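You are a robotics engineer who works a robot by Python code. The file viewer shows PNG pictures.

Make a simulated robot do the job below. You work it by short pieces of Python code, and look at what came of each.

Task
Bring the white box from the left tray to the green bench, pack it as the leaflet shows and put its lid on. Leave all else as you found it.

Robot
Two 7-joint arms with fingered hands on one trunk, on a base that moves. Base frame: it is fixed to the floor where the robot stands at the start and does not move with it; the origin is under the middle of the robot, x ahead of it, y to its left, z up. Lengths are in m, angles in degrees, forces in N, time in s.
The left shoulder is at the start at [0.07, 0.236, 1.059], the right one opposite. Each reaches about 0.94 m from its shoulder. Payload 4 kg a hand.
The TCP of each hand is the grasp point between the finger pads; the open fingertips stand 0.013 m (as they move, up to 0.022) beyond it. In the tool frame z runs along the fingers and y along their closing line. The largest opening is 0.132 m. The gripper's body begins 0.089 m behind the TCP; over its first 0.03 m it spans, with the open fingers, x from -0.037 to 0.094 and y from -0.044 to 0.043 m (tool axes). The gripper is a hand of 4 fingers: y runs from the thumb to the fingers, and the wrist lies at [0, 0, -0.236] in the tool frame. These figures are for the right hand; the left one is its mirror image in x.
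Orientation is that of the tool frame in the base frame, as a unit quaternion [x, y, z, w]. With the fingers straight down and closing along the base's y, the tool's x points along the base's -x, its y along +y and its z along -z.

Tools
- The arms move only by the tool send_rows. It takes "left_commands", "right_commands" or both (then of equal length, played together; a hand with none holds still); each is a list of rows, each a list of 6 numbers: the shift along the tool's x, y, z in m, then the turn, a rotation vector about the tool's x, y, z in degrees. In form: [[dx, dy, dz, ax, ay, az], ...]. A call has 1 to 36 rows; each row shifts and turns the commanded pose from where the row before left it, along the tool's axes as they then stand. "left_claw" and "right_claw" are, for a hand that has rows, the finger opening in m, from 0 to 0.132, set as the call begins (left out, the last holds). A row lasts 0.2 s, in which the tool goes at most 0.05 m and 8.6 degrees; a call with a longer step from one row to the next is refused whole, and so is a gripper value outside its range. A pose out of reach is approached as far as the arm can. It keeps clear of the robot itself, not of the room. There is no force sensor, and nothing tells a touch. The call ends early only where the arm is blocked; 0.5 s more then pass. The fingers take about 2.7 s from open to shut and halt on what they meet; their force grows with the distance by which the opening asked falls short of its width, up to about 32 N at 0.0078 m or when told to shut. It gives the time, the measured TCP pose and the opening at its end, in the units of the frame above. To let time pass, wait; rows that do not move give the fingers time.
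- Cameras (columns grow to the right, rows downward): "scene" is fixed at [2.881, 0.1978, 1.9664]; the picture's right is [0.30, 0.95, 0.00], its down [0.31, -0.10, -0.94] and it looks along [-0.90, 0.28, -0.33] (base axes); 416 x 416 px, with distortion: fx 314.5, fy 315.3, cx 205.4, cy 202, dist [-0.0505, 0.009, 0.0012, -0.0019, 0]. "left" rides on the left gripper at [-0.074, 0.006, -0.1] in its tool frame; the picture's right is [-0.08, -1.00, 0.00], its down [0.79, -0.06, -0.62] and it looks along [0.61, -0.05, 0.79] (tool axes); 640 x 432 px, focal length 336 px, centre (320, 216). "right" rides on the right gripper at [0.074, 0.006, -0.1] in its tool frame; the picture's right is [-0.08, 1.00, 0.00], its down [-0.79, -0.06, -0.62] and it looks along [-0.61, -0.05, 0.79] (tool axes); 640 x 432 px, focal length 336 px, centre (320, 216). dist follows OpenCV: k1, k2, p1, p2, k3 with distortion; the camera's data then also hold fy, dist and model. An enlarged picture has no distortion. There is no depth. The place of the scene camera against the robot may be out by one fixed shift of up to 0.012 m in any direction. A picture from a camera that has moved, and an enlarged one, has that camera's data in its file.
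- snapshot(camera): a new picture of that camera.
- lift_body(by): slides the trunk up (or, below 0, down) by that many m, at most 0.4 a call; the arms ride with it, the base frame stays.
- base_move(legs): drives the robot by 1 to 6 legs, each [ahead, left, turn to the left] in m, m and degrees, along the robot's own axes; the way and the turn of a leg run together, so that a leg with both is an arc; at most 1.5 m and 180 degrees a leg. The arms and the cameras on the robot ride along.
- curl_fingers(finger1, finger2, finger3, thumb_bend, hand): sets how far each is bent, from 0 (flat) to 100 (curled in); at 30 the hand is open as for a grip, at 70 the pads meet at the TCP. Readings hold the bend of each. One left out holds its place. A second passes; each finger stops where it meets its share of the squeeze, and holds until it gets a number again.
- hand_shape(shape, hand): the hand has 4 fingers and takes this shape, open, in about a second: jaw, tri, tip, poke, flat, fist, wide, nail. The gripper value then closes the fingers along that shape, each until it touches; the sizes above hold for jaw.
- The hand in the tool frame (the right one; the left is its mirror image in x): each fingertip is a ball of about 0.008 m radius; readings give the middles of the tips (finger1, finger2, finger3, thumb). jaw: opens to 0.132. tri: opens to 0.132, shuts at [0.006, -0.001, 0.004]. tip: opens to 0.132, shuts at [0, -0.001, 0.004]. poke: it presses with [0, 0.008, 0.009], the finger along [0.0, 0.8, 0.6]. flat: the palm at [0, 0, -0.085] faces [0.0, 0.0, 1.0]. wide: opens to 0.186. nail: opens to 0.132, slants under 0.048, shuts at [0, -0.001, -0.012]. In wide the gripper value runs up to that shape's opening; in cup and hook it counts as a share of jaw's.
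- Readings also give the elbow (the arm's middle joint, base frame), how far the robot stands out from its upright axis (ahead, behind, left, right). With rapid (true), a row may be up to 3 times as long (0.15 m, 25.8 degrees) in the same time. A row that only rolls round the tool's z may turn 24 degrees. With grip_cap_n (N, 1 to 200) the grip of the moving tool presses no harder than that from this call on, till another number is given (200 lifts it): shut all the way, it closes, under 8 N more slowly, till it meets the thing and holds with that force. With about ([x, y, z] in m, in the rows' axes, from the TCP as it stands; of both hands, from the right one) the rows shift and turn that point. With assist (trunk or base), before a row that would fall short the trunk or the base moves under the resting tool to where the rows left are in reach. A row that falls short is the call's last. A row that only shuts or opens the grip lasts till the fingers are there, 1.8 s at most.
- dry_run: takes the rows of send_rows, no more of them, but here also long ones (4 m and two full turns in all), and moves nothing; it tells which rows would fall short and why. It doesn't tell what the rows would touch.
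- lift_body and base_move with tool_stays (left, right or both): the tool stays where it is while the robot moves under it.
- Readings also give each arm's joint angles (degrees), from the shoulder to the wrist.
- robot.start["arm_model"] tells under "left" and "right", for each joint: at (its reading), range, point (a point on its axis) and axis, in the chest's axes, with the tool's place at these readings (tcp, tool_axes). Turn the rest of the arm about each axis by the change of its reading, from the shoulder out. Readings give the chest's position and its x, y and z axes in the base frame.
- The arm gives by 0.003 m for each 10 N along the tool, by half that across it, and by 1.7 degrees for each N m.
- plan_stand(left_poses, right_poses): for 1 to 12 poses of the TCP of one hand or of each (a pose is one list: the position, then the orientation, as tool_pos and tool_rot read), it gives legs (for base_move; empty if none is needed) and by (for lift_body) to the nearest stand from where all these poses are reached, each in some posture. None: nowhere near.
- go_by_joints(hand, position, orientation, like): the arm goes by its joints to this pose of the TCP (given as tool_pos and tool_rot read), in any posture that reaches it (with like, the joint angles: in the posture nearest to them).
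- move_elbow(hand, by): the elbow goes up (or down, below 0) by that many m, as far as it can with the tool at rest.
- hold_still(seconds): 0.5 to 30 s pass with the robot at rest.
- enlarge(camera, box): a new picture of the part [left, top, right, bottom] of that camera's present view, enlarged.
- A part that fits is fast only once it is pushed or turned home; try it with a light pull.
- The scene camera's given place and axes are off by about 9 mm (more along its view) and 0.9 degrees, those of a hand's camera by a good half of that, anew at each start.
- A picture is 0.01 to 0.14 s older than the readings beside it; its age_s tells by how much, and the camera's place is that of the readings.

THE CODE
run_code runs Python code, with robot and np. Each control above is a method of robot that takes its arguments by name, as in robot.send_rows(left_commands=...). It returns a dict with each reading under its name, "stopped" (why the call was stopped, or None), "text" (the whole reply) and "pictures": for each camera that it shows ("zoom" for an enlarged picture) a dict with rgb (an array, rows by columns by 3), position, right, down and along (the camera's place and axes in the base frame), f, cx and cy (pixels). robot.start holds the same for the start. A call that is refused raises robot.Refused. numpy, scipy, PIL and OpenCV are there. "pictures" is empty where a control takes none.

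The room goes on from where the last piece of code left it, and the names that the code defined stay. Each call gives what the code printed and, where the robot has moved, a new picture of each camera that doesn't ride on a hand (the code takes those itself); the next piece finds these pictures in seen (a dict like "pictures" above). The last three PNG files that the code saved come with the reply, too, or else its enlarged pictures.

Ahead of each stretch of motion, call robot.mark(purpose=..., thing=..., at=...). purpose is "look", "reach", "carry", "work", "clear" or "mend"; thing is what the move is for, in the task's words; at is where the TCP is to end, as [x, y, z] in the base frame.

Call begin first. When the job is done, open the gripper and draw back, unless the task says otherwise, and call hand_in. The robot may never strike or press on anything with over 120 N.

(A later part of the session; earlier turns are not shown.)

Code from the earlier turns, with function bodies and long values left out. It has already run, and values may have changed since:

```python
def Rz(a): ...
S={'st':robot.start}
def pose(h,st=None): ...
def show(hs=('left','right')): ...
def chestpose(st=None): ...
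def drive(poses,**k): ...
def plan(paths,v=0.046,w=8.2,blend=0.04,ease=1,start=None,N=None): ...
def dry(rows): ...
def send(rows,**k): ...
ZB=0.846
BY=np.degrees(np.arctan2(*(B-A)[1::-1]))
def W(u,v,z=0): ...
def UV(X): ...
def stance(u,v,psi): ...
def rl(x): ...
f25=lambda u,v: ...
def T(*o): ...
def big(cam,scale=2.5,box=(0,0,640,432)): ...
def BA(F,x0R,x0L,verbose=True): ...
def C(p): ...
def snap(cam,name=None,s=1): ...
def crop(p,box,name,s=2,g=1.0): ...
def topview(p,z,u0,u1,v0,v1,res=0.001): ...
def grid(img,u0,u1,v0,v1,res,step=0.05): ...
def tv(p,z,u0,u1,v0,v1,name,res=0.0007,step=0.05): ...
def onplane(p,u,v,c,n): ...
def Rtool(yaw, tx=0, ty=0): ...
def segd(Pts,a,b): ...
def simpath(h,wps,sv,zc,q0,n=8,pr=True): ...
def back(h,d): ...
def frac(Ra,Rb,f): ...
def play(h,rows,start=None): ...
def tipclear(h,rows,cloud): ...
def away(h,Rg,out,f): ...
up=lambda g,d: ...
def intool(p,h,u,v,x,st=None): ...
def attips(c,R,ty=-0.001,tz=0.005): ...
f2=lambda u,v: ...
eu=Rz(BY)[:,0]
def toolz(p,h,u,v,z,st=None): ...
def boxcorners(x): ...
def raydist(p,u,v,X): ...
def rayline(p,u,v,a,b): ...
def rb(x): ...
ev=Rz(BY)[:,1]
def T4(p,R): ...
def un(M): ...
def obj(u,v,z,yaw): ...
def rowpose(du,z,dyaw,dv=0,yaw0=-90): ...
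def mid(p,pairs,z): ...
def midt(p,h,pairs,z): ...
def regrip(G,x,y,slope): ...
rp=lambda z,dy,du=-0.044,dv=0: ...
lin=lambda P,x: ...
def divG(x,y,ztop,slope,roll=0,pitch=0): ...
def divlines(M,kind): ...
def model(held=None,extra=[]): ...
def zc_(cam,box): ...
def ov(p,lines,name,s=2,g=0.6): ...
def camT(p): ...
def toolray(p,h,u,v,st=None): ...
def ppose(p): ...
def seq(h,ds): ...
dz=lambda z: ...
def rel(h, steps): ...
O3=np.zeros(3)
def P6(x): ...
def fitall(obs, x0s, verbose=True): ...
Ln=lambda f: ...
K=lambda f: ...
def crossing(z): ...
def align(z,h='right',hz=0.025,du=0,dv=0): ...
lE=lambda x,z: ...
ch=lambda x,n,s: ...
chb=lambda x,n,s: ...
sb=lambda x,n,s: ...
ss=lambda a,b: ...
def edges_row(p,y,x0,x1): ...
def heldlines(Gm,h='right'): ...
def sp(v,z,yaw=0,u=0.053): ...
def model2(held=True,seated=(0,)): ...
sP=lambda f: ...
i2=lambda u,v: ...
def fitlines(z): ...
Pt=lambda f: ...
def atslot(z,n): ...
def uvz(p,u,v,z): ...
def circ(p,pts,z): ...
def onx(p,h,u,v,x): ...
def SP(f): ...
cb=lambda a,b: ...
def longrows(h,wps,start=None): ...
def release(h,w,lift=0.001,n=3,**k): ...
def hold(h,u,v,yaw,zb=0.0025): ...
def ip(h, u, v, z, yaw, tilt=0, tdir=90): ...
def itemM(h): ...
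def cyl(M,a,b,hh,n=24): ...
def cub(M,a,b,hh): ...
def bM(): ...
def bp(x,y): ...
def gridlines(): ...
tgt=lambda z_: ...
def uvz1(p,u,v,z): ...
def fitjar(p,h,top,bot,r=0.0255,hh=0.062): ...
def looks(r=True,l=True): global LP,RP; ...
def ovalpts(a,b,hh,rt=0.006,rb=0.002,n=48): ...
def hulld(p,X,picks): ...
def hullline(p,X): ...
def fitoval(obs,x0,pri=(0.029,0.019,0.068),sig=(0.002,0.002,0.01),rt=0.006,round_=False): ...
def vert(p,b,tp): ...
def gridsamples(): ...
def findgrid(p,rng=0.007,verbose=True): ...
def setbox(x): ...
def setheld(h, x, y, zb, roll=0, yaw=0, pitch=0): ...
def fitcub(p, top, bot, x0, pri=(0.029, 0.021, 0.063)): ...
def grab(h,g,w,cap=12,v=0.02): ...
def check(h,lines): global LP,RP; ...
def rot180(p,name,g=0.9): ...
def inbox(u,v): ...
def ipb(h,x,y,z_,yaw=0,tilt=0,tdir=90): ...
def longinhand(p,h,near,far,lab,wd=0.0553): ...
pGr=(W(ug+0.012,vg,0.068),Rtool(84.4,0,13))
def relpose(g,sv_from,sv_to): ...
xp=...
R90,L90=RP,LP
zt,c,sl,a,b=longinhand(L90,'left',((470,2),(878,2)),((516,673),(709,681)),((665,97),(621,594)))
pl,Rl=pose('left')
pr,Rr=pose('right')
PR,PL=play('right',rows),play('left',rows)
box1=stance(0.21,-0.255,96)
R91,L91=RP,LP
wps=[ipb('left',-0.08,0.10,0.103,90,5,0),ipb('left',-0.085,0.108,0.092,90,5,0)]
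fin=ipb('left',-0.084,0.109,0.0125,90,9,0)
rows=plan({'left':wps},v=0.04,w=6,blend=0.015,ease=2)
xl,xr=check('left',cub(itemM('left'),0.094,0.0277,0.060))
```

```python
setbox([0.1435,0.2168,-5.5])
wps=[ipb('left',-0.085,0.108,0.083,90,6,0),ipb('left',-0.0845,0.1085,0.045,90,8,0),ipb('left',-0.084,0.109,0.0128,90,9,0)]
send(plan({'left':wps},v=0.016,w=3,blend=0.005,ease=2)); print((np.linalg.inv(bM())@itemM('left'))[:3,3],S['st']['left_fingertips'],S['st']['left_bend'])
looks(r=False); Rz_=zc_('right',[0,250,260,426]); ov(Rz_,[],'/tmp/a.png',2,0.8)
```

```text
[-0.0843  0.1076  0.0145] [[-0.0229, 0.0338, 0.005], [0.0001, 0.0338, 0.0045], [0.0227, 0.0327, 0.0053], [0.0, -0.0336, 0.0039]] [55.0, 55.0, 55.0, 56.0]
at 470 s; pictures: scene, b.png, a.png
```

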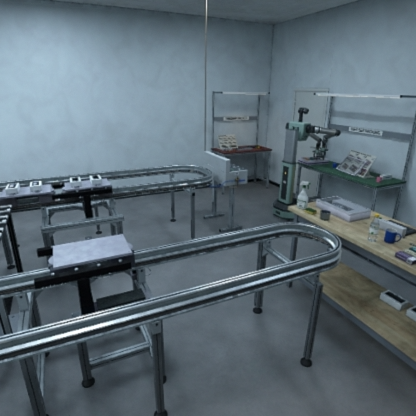

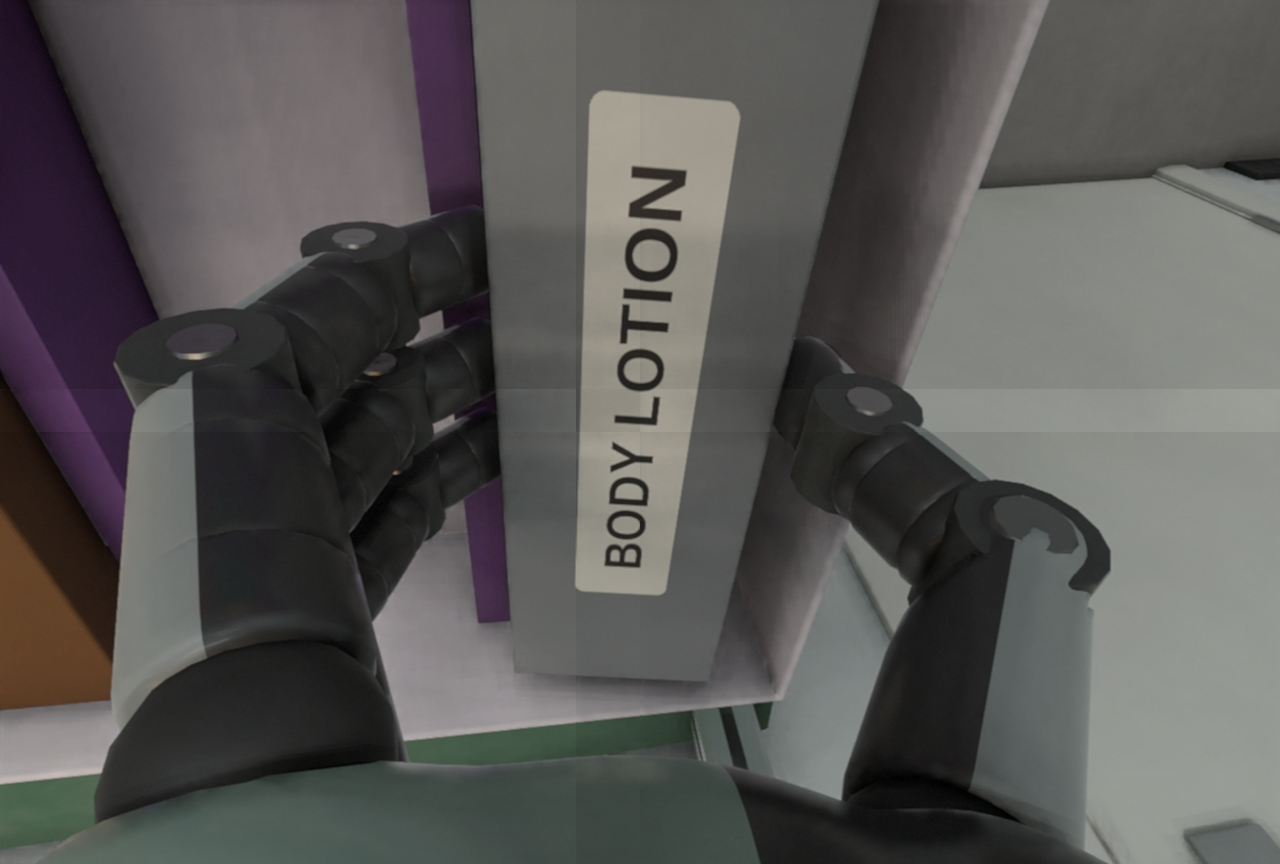

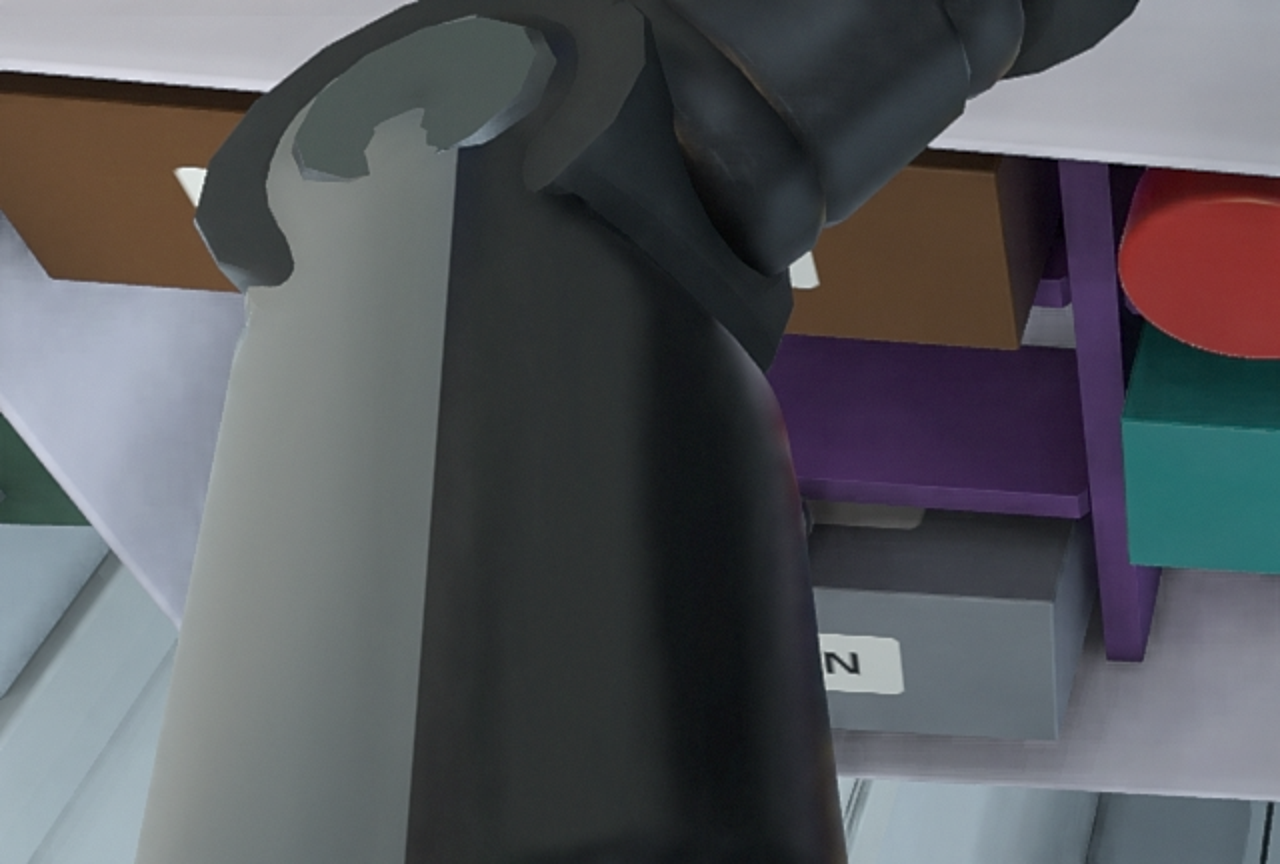

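```python
pl,Rl=pose('left')
robot.mark(purpose='clear',thing='grey carton',at=[float(x) for x in W(-0.16,0.22,0.165)])
release('left',0.064,lift=0); assert S['st']['left_grip_width']>0.057
pl,Rl=pose('left'); pr,Rr=pose('right')
setbox([0.143,0.2195,-5.4])
fin=ipb('right',-0.0835,-0.032,0.007)
wl=[(pl+dz(0.085),Rl),(W(-0.16,0.22,0.165),Rtool(88))]
wr=[ipb('right',-0.07,-0.035,0.106),ipb('right',-0.0835,-0.032,0.088)]
rl=plan({'left':wl},v=0.04,w=8,blend=0.03,ease=1)['left_commands']; rr=plan({'right':wr},v=0.04,w=8,blend=0.015,ease=2)['right_commands']
k=3; N=max(len(rl),len(rr)+k); Z6=[[0]*6]
rows={'left_commands':rl+Z6*(N-len(rl)),'right_commands':Z6*k+rr+Z6*(N-len(rr)-k)}
PR,PL=play('right',rows),play('left',rows); print([round(float(np.linalg.norm((a[0]-b[0])[:2])),3) for a,b in zip(PR,PL)])
dry(rows); dry(longrows('right',wr+[fin]))
robot.mark(purpose='carry',thing='black bottle',at=[float(x) for x in fin[0]])
send(rows); show(); print(S['st']['right_fingertips'])
looks(l=False); R93=RP; xr=findgrid(R93); setbox(xr); ov(R93,gridlines()+cyl(itemM('right'),0.0298,0.021,0.066),'/tmp/a.png',1,0.7); print((np.linalg.inv(bM())@itemM('right'))[:3,3])
```

```text
open 0.0633
[0.397, 0.397, 0.397, 0.409, 0.421, 0.421, 0.411, 0.401, 0.392, 0.385, 0.363, 0.325, 0.286, 0.248, 0.225, 0.218]
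15 rows: every row is in reach
left fingertips at the last pose, as now bent (base frame): [[-1.782, 3.446, 1.007], [-1.783, 3.469, 1.007], [-1.786, 3.492, 1.007], [-1.864, 3.46, 1.01]]
right fingertips at the last pose, as now bent (base frame): [[-1.582, 3.449, 0.986], [-1.605, 3.442, 0.986], [-1.628, 3.448, 0.986], [-1.607, 3.497, 0.986]]
3 rows: right hand would fall short: row 1, 2, 3 (row 1: the arm would meet the other arm; short by 0.085 m and 3.0 degrees; the last pose is in reach with the trunk moved by -0.6 m; with assist the robot looks for a place from which the rows are in reach)
right fingertips at the last pose, as now bent (base frame): [[-1.582, 3.449, 0.905], [-1.605, 3.442, 0.905], [-1.628, 3.448, 0.905], [-1.607, 3.497, 0.905]]
left [-1.8242, 3.4649, 1.0122] [0.669, 0.743, -0.005, -0.006] w 0.0649 q [98.4, 44.6, -127.3, 94.0, -58.7, 3.0, 39.3] elb [-1.9093, 3.2362, 1.475]
right [-1.608, 3.468, 0.9913] [1.0, 0.02, 0.002, 0.01] w 0.0325 q [82.9, -9.7, -109.5, 69.1, -70.4, 0.8, 2.9] elb [-1.3407, 3.4614, 1.402]
base [-1.3773, 3.0342, 105.2] chest [-1.3803, 3.0376, 1.4541] out [0.587, 0.288, 0.549, 0.3] t 475.8
[[0.0234, 0.0208, 0.0049], [-0.0002, 0.0267, 0.0054], [-0.0234, 0.0202, 0.0045], [0.001, -0.0284, 0.0035]]
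right grid [ 0.1448  0.2178 -5.3522] score 111
[-0.0893 -0.031   0.0885]
at 476 s; pictures: scene, a.png
```

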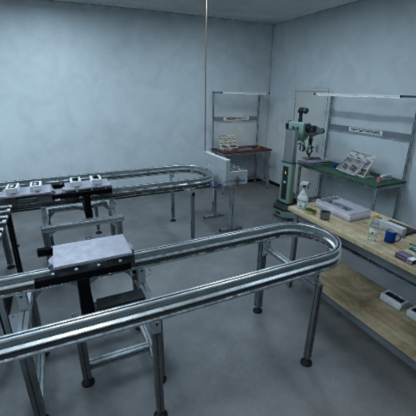

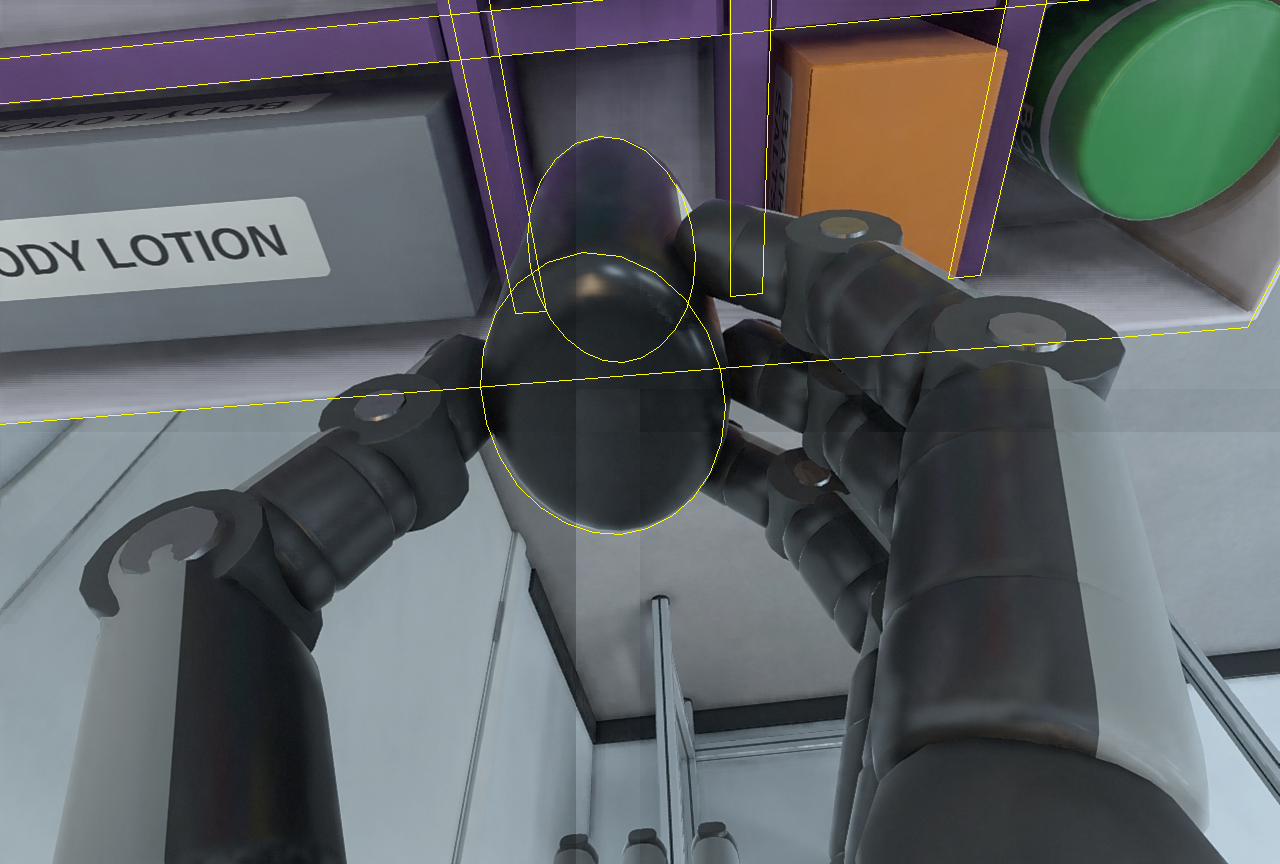

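```python
for nm,q,zt in(('orange',(806,68),0.0715),('orange',(800,215),0.0715),('grey',(426,116),0.066),('grey',(475,315),0.066),('div2 back',(715,100),0.046),('div3 front',(497,100),0.046),('long',(600,48),0.046),('rim',(1150,328),0.08)):
    print(nm,inbox(*uvz1(R93,*q,zt)))
```

```text
orange [-0.0525 -0.0807]
orange [-0.0879 -0.0815]
grey [-0.0563  0.0132]
grey [-0.1122  0.0137]
div2 back [-0.0628 -0.0616]
div3 front [-0.0577 -0.0015]
long [-0.0476 -0.0313]
rim [-0.1265 -0.1823]
at 476 s; pictures: none, as the robot has not moved
```

```python
wps=[ipb('right',-0.0845,-0.031,0.078),ipb('right',-0.0845,-0.031,0.0075)]
send(plan({'right':wps},v=0.018,w=3,blend=0.005,ease=2)); print((np.linalg.inv(bM())@itemM('right'))[:3,3],S['st']['right_fingertips'])
looks(l=False)
qL=S['st']['left_joint angles']; qR=S['st']['right_joint angles']
gW=attips(W(1.351,0.432,0.0515),Rtool(88)); gP=attips(W(1.4155,0.2025,0.0555),Rtool(96))
for sv in((1.2,-0.13,60),(1.22,-0.15,65),(1.18,-0.11,55)):
    print(sv,np.hypot(1.5-sv[0],0.04-sv[1]))
    s_=stance(*sv); a=un(T4(np.r_[s_[:2],0],Rz(s_[2]))@T4(np.array([0.38,0,ZB+0.14]),np.eye(3)))[0]
    simpath('left',[(a,Rtool(sv[2])),up(gW,0.07),gW],s_,1.45,qL); simpath('right',[up(gP,0.08),gP],s_,1.45,qR)
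```

```text
[-0.0848 -0.0302  0.0075] [[0.0234, 0.0208, 0.0049], [-0.0002, 0.0267, 0.0054], [-0.0234, 0.0202, 0.0045], [0.001, -0.0284, 0.0035]]
(1.2, -0.13, 60) 0.3448187929913334
   left [  86.    8. -115.  106.  -67.  -11.   97.] err 0.0 elb [1.19 0.36 0.57] j5 [1.4  0.21 0.45] j6 [1.39 0.2  0.38] leaf clr 0.013
   left [  87.   22. -117.   80.  -62.    2.   87.] err 0.0 elb [1.11 0.39 0.57] j5 [1.35 0.43 0.44] j6 [1.35 0.43 0.36] leaf clr 0.087
   left [  79.   18. -120.   70.  -56.    1.   83.] err 0.0 elb [1.12 0.38 0.53] j5 [1.35 0.43 0.37] j6 [1.35 0.43 0.29] leaf clr 0.102
   right [ 104.   -1. -136.  109.  -42.   -0. -112.] err 0.0 elb [1.59 0.12 0.66] j5 [1.42 0.2  0.46] j6 [1.42 0.2  0.38] leaf clr 0.077
   right [  93.   -4. -142.   99.  -38.   -4. -116.] err 0.0 elb [1.57 0.13 0.6 ] j5 [1.42 0.21 0.38] j6 [1.42 0.2  0.3 ] leaf clr 0.159
(1.22, -0.15, 65) 0.33837848631377265
   left [  86.    8. -115.  106.  -67.  -11.   97.] err 0.0 elb [1.17 0.33 0.57] j5 [1.39 0.21 0.45] j6 [1.38 0.19 0.38] leaf clr -0.011
   left [  87.   17. -118.   72.  -62.    5.   81.] err 0.0 elb [1.11 0.35 0.57] j5 [1.35 0.42 0.44] j6 [1.35 0.43 0.36] leaf clr 0.084
   left [  79.   13. -121.   63.  -56.    5.   77.] err 0.0 elb [1.13 0.34 0.52] j5 [1.35 0.43 0.37] j6 [1.35 0.43 0.29] leaf clr 0.095
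   right [ 103.    1. -136.  109.  -43.   -1. -109.] err 0.0 elb [1.59 0.13 0.66] j5 [1.42 0.2  0.46] j6 [1.42 0.2  0.38] leaf clr 0.059
   right [  92.   -2. -141.   99.  -39.   -4. -113.] err 0.0 elb [1.58 0.14 0.6 ] j5 [1.42 0.21 0.38] j6 [1.42 0.2  0.3 ] leaf clr 0.159
(1.18, -0.11, 55) 0.3534119409414459
   left [  86.    8. -115.  106.  -67.  -11.   97.] err 0.0 elb [1.21 0.38 0.57] j5 [1.41 0.21 0.45] j6 [1.4  0.2  0.38] leaf clr 0.036
   left [  87.   27. -117.   86.  -62.   -1.   92.] err 0.0 elb [1.1  0.42 0.57] j5 [1.35 0.43 0.44] j6 [1.35 0.43 0.36] leaf clr 0.09
   left [  80.   23. -119.   77.  -56.   -2.   88.] err 0.0 elb [1.12 0.41 0.53] j5 [1.35 0.43 0.37] j6 [1.35 0.43 0.29] leaf clr 0.107
   right [ 104.   -2. -137.  109.  -41.   -0. -116.] err 0.0 elb [1.58 0.11 0.67] j5 [1.42 0.2  0.46] j6 [1.42 0.2  0.38] leaf clr 0.094
   right [  93.   -6. -142.   99.  -37.   -4. -120.] err 0.0 elb [1.57 0.12 0.6 ] j5 [1.42 0.21 0.38] j6 [1.42 0.2  0.3 ] leaf clr 0.159
at 478 s; pictures: scene, a.png
```

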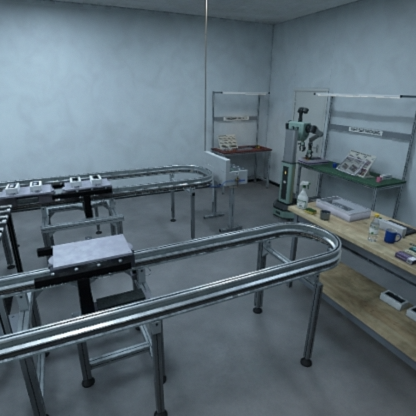

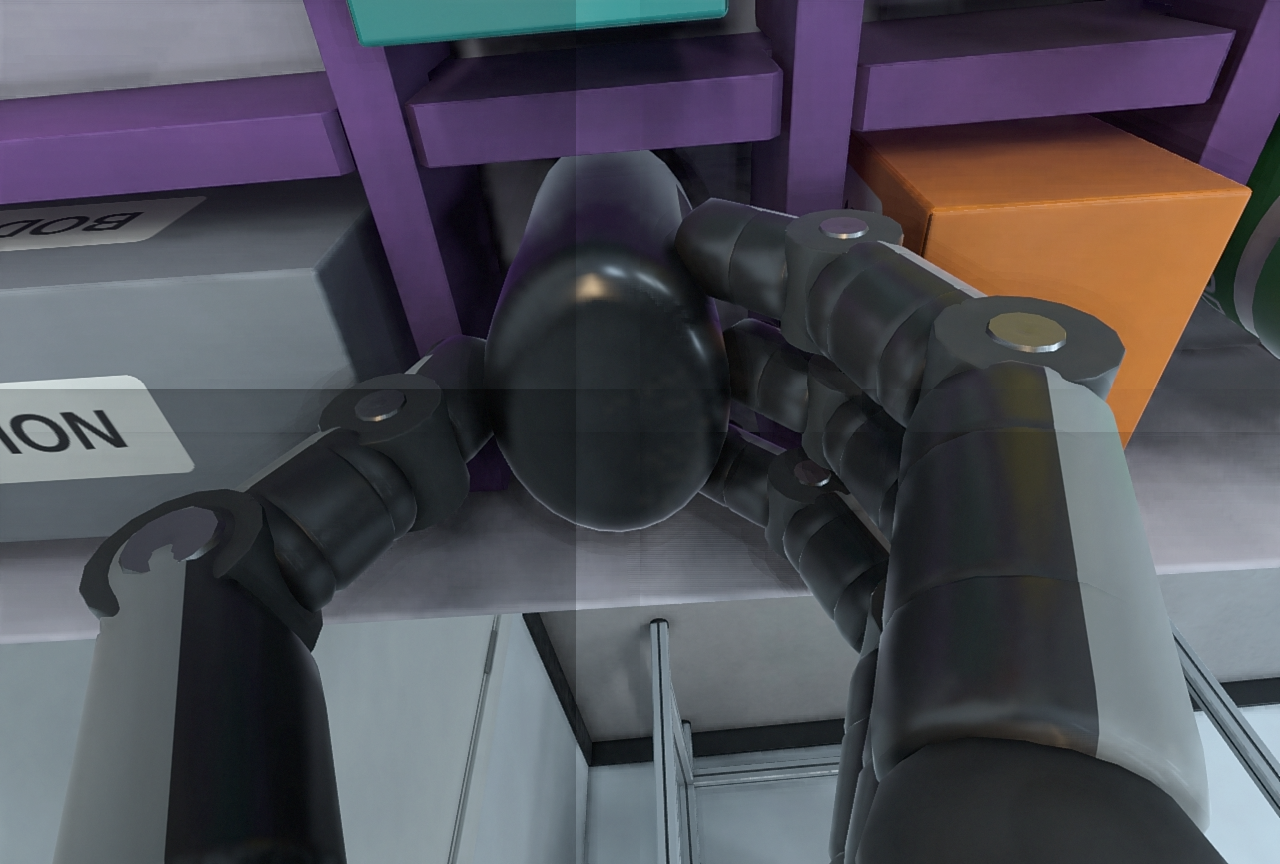

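```python
pr,Rr=pose('right')
robot.mark(purpose='clear',thing='black bottle',at=[float(x) for x in pr+dz(0.07)])
release('right',0.047,lift=0); print(S['st']['right_fingertips']); assert S['st']['right_grip_width']>0.042
send(rel('right',[(dz(0.012),O3),(dz(0.024),O3)]))
looks(l=False); R94=RP
def onbase(sv,a,l,z_,yaw): return (np.r_[sv[:2],0]+Rz(sv[2])@[a,l,ZB+z_],Rtool(sv[2]-BY-90+yaw))
now=chestpose(); pr,Rr=pose('right')
tl=onbase(now,0.38,0.0,0.14,90); tr=onbase(now,0.34,-0.24,0.14,-56)
rl=plan({'left':[tl]},v=0.04,w=8,blend=0.03,ease=2)['left_commands']; rr=plan({'right':[(pr+dz(0.045)+eu*0.01,Rr),tr]},v=0.042,w=8,blend=0.025,ease=1)['right_commands']
k=2; N=max(len(rr),len(rl)+k)
rows={'right_commands':rr+Z6*(N-len(rr)),'left_commands':Z6*k+rl+Z6*(N-len(rl)-k)}
PR,PL=play('right',rows),play('left',rows); print([round(float(np.linalg.norm((a[0]-b[0])[:2])),3) for a,b in zip(PR,PL)]); print(UV(tl[0]),UV(tr[0]))
r=dry(rows)
```

```text
open 0.0504
[[0.0225, 0.0306, 0.0049], [-0.0004, 0.0346, 0.0061], [-0.0227, 0.0305, 0.0047], [0.0001, -0.0359, 0.0039]]
[0.223, 0.228, 0.253, 0.28, 0.294, 0.295, 0.296, 0.296, 0.297, 0.298, 0.299, 0.281, 0.256, 0.243]
[0.171  0.1135 0.14  ] [0.4141 0.1043 0.14  ]
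13 rows: every row is in reach
left fingertips at the last pose, as now bent (base frame): [[-1.434, 3.391, 0.982], [-1.439, 3.414, 0.982], [-1.445, 3.436, 0.982], [-1.519, 3.392, 0.983]]
right fingertips at the last pose, as now bent (base frame): [[-1.24, 3.391, 0.978], [-1.258, 3.406, 0.978], [-1.275, 3.421, 0.979], [-1.215, 3.455, 0.98]]
at 481 s; pictures: scene, a.png
```

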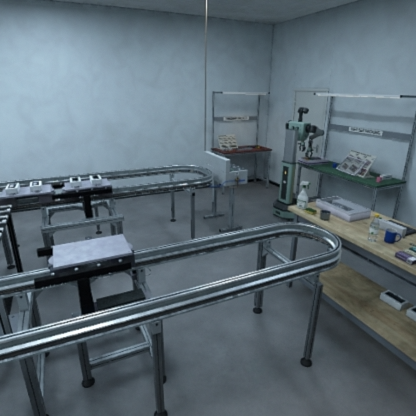

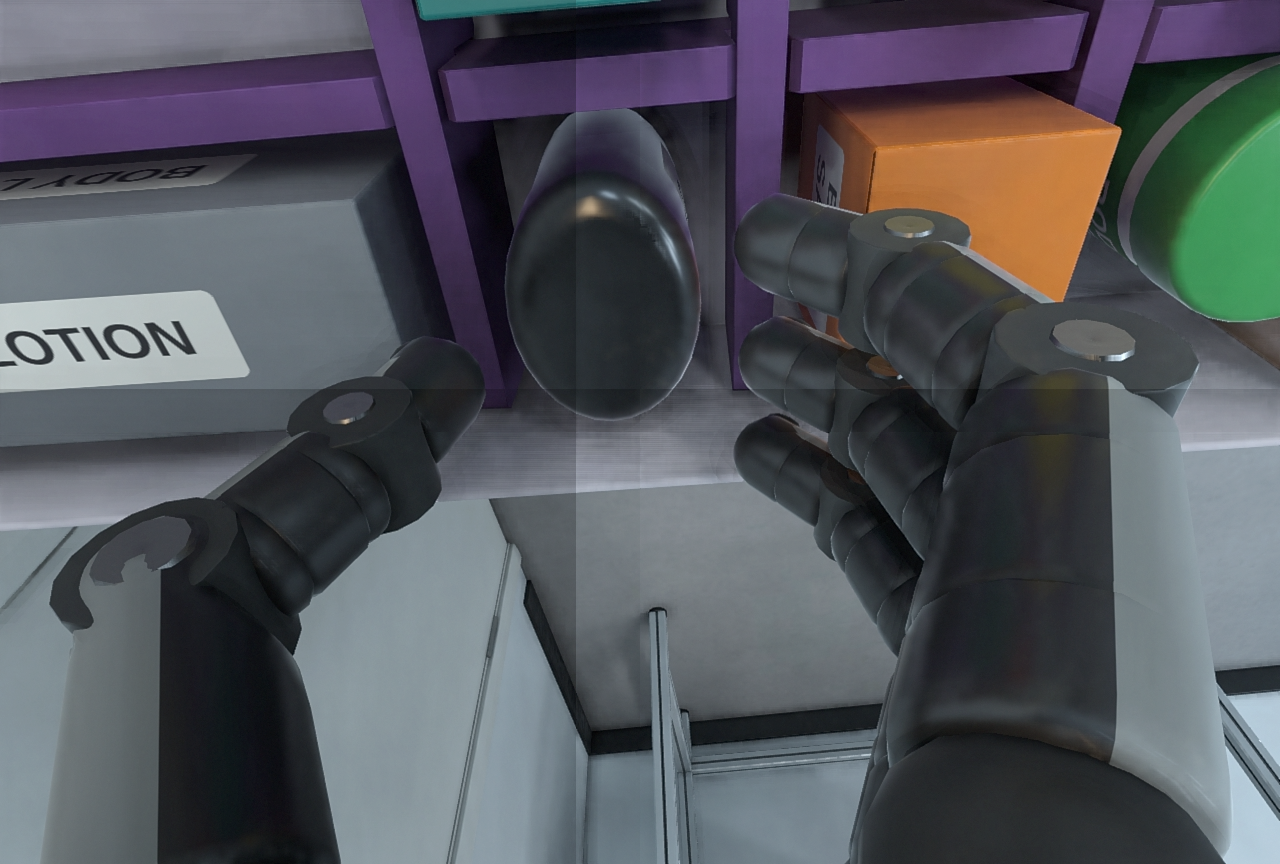

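```python
robot.mark(purpose='reach',thing='white carton',at=[float(x) for x in gW[0]])
send(rows,left_claw=0.078,right_claw=0.066)
far2=stance(1.205,-0.135,62)
drive([stance(0.5,-0.325,90),stance(1.15,-0.32,90),far2]); show(); print(UV(chestpose()[:2]),chestpose()[2]-BY,UV(pose('right')[0]),UV(pose('left')[0]))
looks(); R95,L95=RP,LP
```

```text
legs [[-0.078, -0.274, -7.29], [0.005, -0.65, 0.0], [0.195, -0.009, -28.0]]
left [-0.2939, 3.6709, 0.9877] [0.816, 0.578, 0.001, 0.0] w 0.0768 q [86.2, 8.3, -114.1, 106.9, -67.3, -10.8, 97.4] elb [-0.5243, 3.7884, 1.4121]
right [-0.0828, 3.5563, 0.9832] [0.79, -0.613, -0.002, -0.001] w 0.0654 q [81.5, 52.9, -114.0, 127.6, -67.6, -22.7, 37.4] elb [0.1469, 3.4249, 1.4022]
base [-0.4202, 3.3102, 70.6] chest [-0.4186, 3.3124, 1.4498] out [0.482, 0.288, 0.327, 0.572] t 492.3
[ 1.2089 -0.1231  0.    ] 62.52840444208368 [1.5751 0.0723 0.1372] [1.3817 0.2149 0.1417]
at 492 s; pictures: scene, a.png, b.png
```

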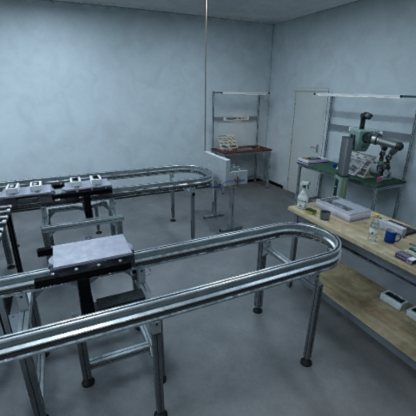

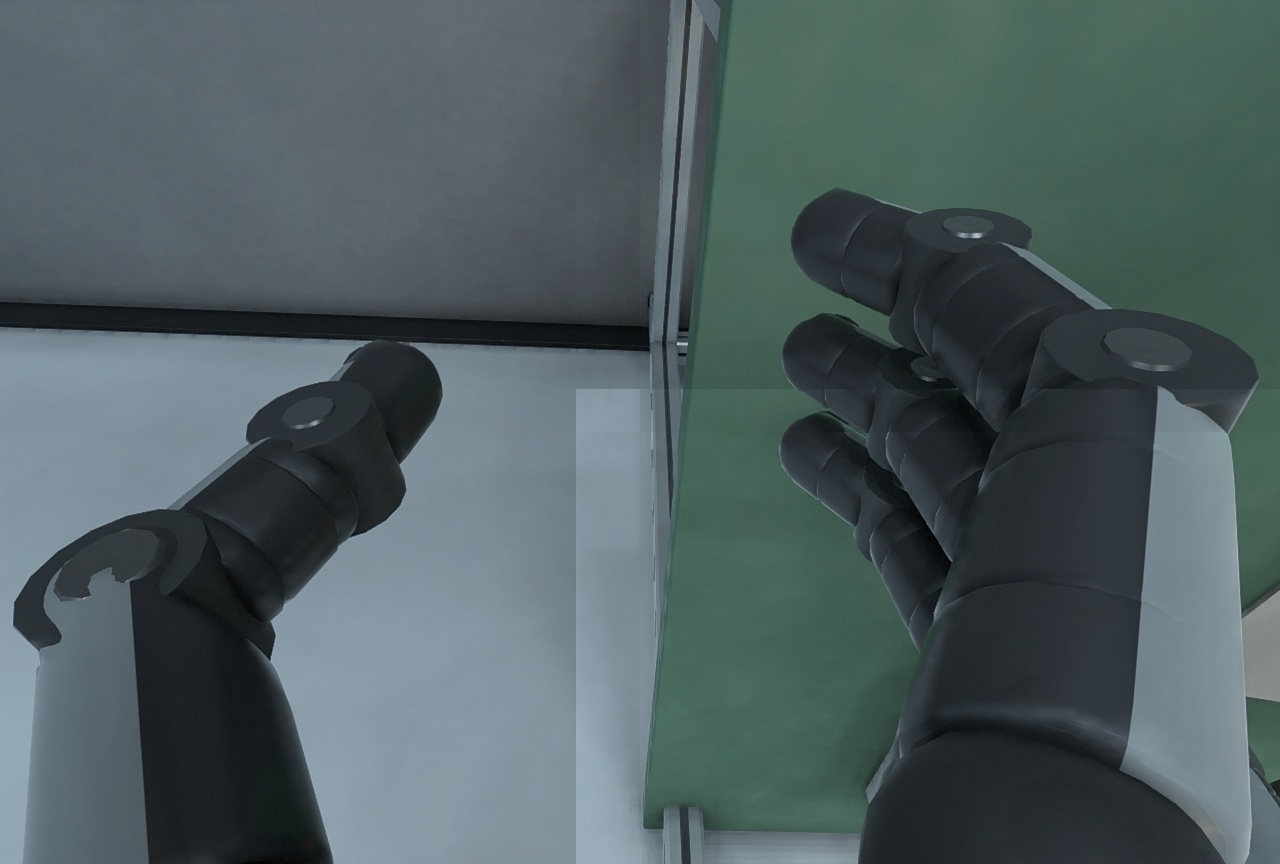

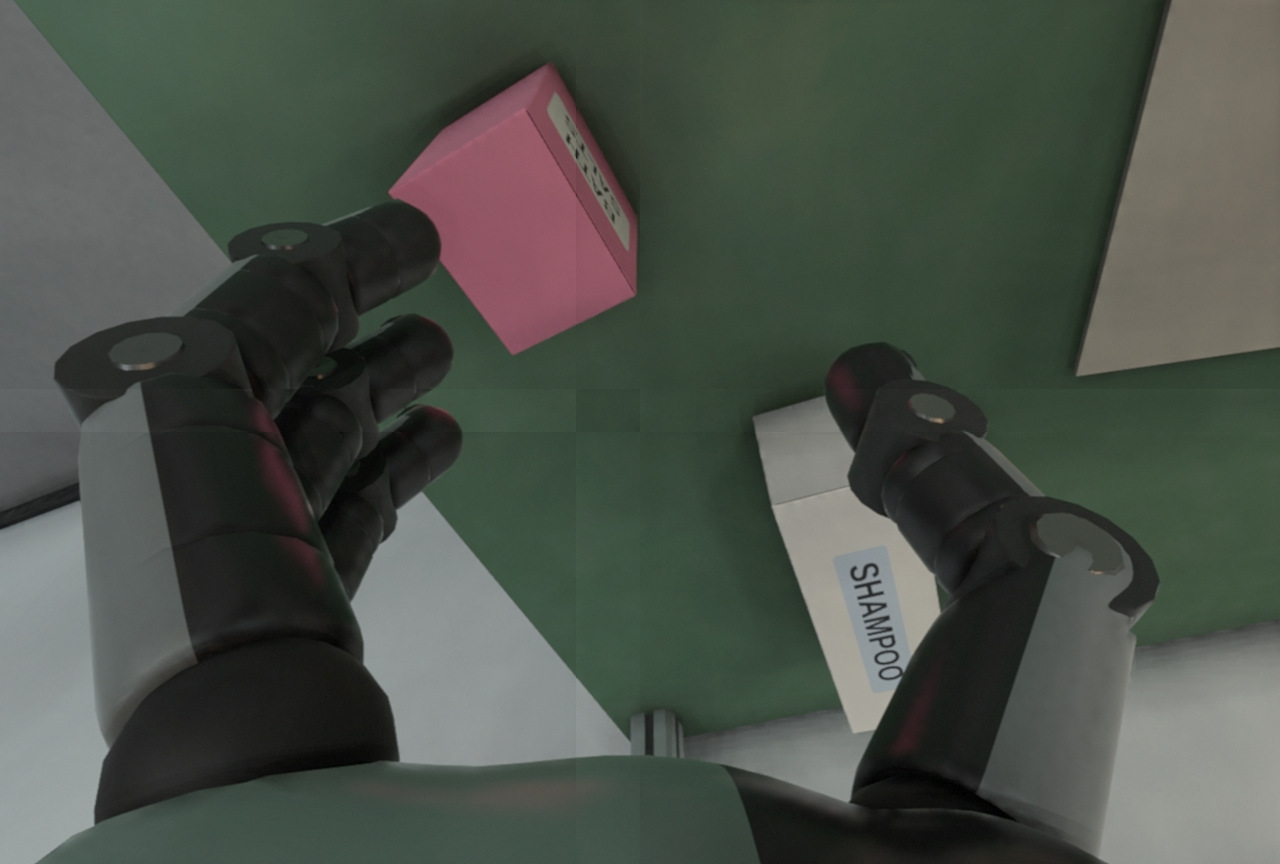

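```python
xp=fitcub(L95,{(-1,-1):(389,192),(-1,1):(527,110),(1,1):(636,295),(1,-1):(514,355)},{(-1,-1):(443,130),(-1,1):(550,64)},xp[:3],pri=(0.0298,0.023,0.0655))
xw=fitcub(L95,{(-1,-1):(772,505),(1,-1):(853,733)},{(-1,-1):(753,417)},[1.351,0.432,88],pri=(0.094,0.0277,0.0595))
gW=attips(W(xw[0],xw[1],0.0515),Rtool(xw[2])); gP=attips(W(xp[0],xp[1],0.0575),Rtool(xp[2]-180))
rows=plan({'left':[(W(xw[0]+0.005,xw[1]-0.02,0.125),Rtool(xw[2]-1)),up(gW,0.04)],'right':[(gP[0]+dz(0.065)+eu*0.015-ev*0.012,gP[1]),up(gP,0.04)]},v=0.04,blend=0.015,ease=2)
PR,PL=play('right',rows),play('left',rows); print([round(float(np.linalg.norm((a[0]-b[0])[:2])),3) for a,b in zip(PR,PL)]); r=dry(rows)
assert 'every row' in r['text']
send(rows); show(); looks(); R96,L96=RP,LP
```

```text
[ 1.4137  0.2031 94.9812  0.0298  0.0225  0.064 ] [ 0.7  0.  -0.9 -0.6 -0.3  0.4 -0.4  0.1  0.2  0.8  0.9 -0.4 -0.  -0.2 -0.3]
[ 1.3523  0.4339 87.5523  0.0944  0.0277  0.0586] [ 0.2  0.  -0.  -0.  -0.2 -0.   0.1 -0.  -0.2]
[0.24, 0.237, 0.232, 0.227, 0.226, 0.228, 0.234, 0.237, 0.238]
8 rows: every row is in reach
left fingertips at the last pose, as now bent (base frame): [[-0.301, 3.867, 0.936], [-0.304, 3.89, 0.936], [-0.306, 3.913, 0.936], [-0.399, 3.881, 0.937]]
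right fingertips at the last pose, as now bent (base frame): [[-0.295, 3.632, 0.942], [-0.299, 3.655, 0.942], [-0.305, 3.677, 0.941], [-0.219, 3.673, 0.943]]
left [-0.3475, 3.8825, 0.9395] [0.675, 0.738, -0.003, -0.002] w 0.0768 q [83.6, 17.5, -117.3, 75.3, -60.5, 1.0, 84.4] elb [-0.5795, 3.7982, 1.3968]
right [-0.2584, 3.6661, 0.9475] [0.783, -0.623, 0.0, 0.002] w 0.0654 q [78.5, 14.3, -112.2, 104.6, -68.4, -17.0, 56.7] elb [-0.0078, 3.5975, 1.37]
base [-0.4201, 3.3105, 70.6] chest [-0.4188, 3.3158, 1.4494] out [0.623, 0.288, 0.397, 0.36] t 495.0
at 495 s; pictures: scene, a.png, b.png
```

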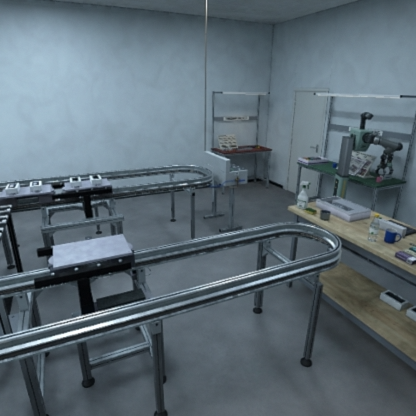

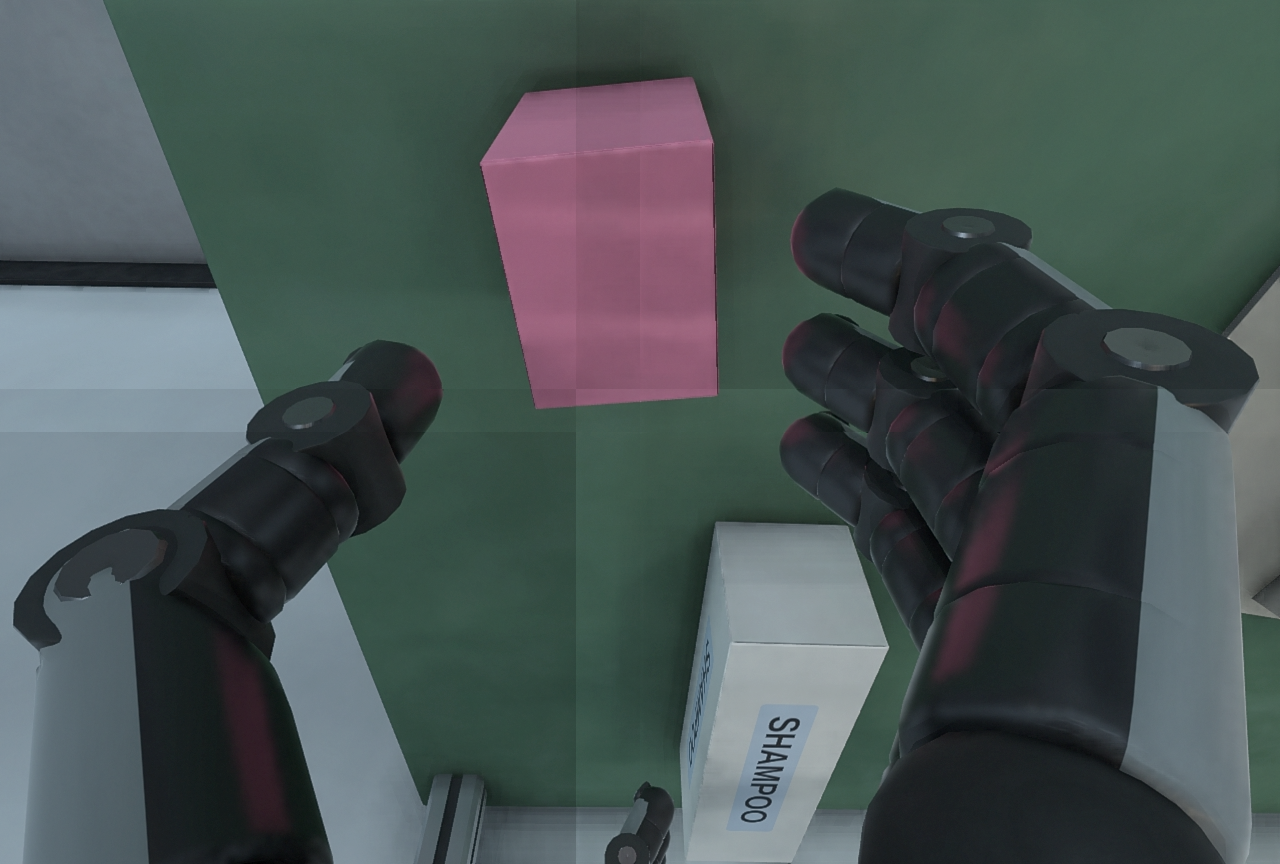

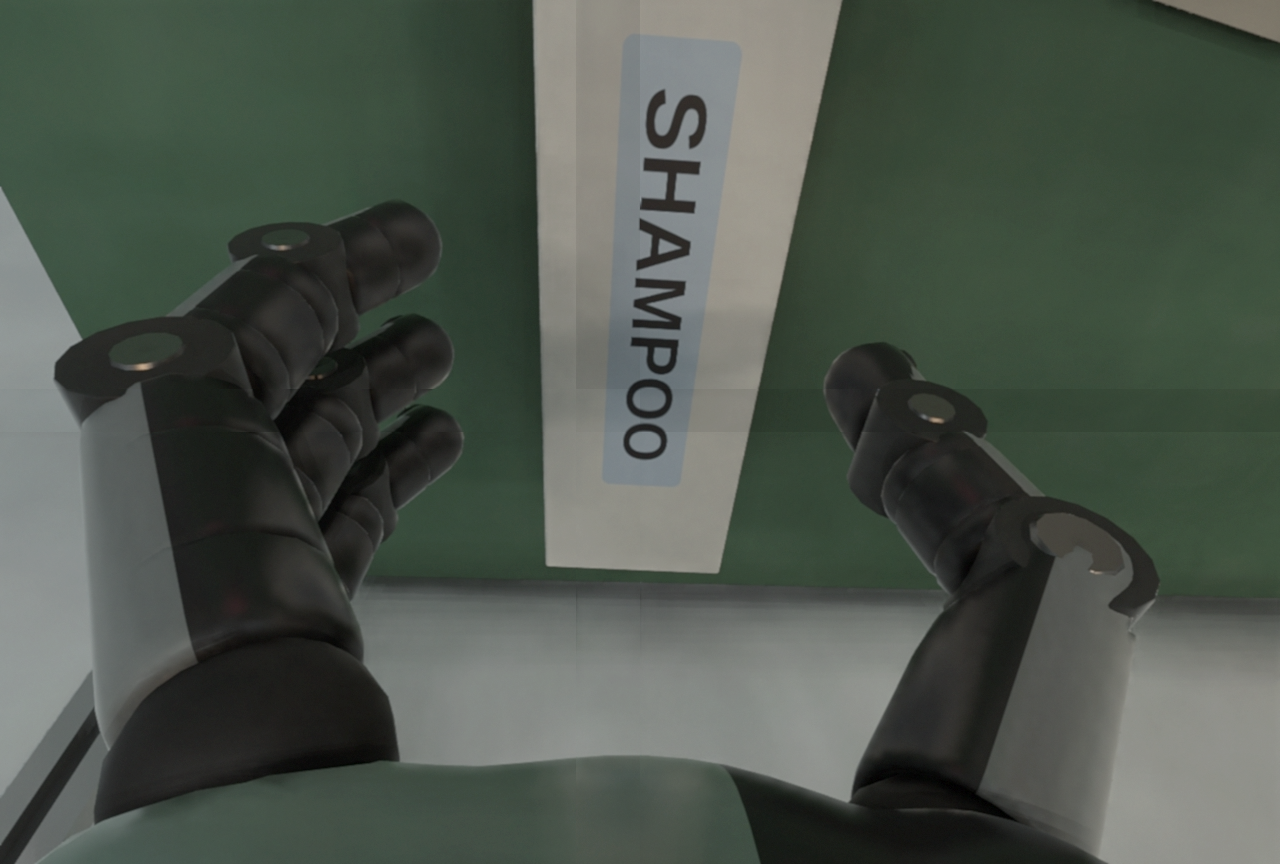

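```python
xp=fitcub(R96,{(1,1):(481,165),(1,-1):(714,140),(-1,-1):(718,395),(-1,1):(536,409)},{(1,1):(526,94),(1,-1):(693,77)},[xp[0],xp[1],xp[2]-180],pri=(0.0298,0.023,0.0655))
a=np.array([uvz1(L96,*q,0.0615) for q in((532,2),(843,2),(546,566),(719,573),(682,38),(642,485))]); print(a.round(4),np.linalg.norm(a[2]-a[3]))
d=(a[2]+a[3]-a[0]-a[1]); yaww=np.degrees(np.arctan2(d[1],d[0])); cw=(a[4]+a[5])/2; print('white',cw,yaww,(a[2]+a[3])/2-0.094*d/np.linalg.norm(d))
gW=attips(W(cw[0],cw[1],0.0508),Rtool(yaww)); gP=attips(W(xp[0],xp[1],0.0565),Rtool(xp[2]))
send(plan({'left':[gW],'right':[gP]},v=0.018,ease=1))
send({'left_commands':[[0]*6],'right_commands':[[0]*6]},left_claw=0.03,right_claw=0.02,grip_cap_n=20)
for h,g in(('left',gW),('right',gP)): print(h,UV(g[0]),UV(pose(h)[0]),S['st'][h+'_grip_width'],S['st'][h+'_fingertips'])
looks(); R97,L97=RP,LP
```

```text
[  1.4171   0.2034 -84.0783   0.0297   0.0229   0.066 ] [-0.4 -1.  -0.6  0.8  0.9  0.1  0.1 -0.2  0.3  0.1 -0.1  0.2 -0.  -0.   0.1]
[[1.3771 0.3706]
 [1.3206 0.369 ]
 [1.3835 0.5243]
 [1.3275 0.5265]
 [1.3495 0.3755]
 [1.3537 0.4884]] 0.05605008055634074
white [1.3516 0.432 ] 87.55398401832369 [1.3515 0.4314]
left [1.3526 0.4319 0.0558] [1.3516 0.4346 0.0565] 0.0505 [[-0.0236, 0.0329, 0.0053], [0.0009, 0.0325, 0.0049], [0.0231, 0.0336, 0.0046], [-0.0002, -0.0343, 0.0033]]
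right [1.4161 0.2033 0.0615] [1.4166 0.2029 0.0611] 0.0401 [[0.0225, 0.0279, 0.0048], [0.0002, 0.0284, 0.0045], [-0.024, 0.0283, 0.005], [0.0004, -0.0298, 0.0035]]
at 498 s; pictures: scene, a.png, b.png
```

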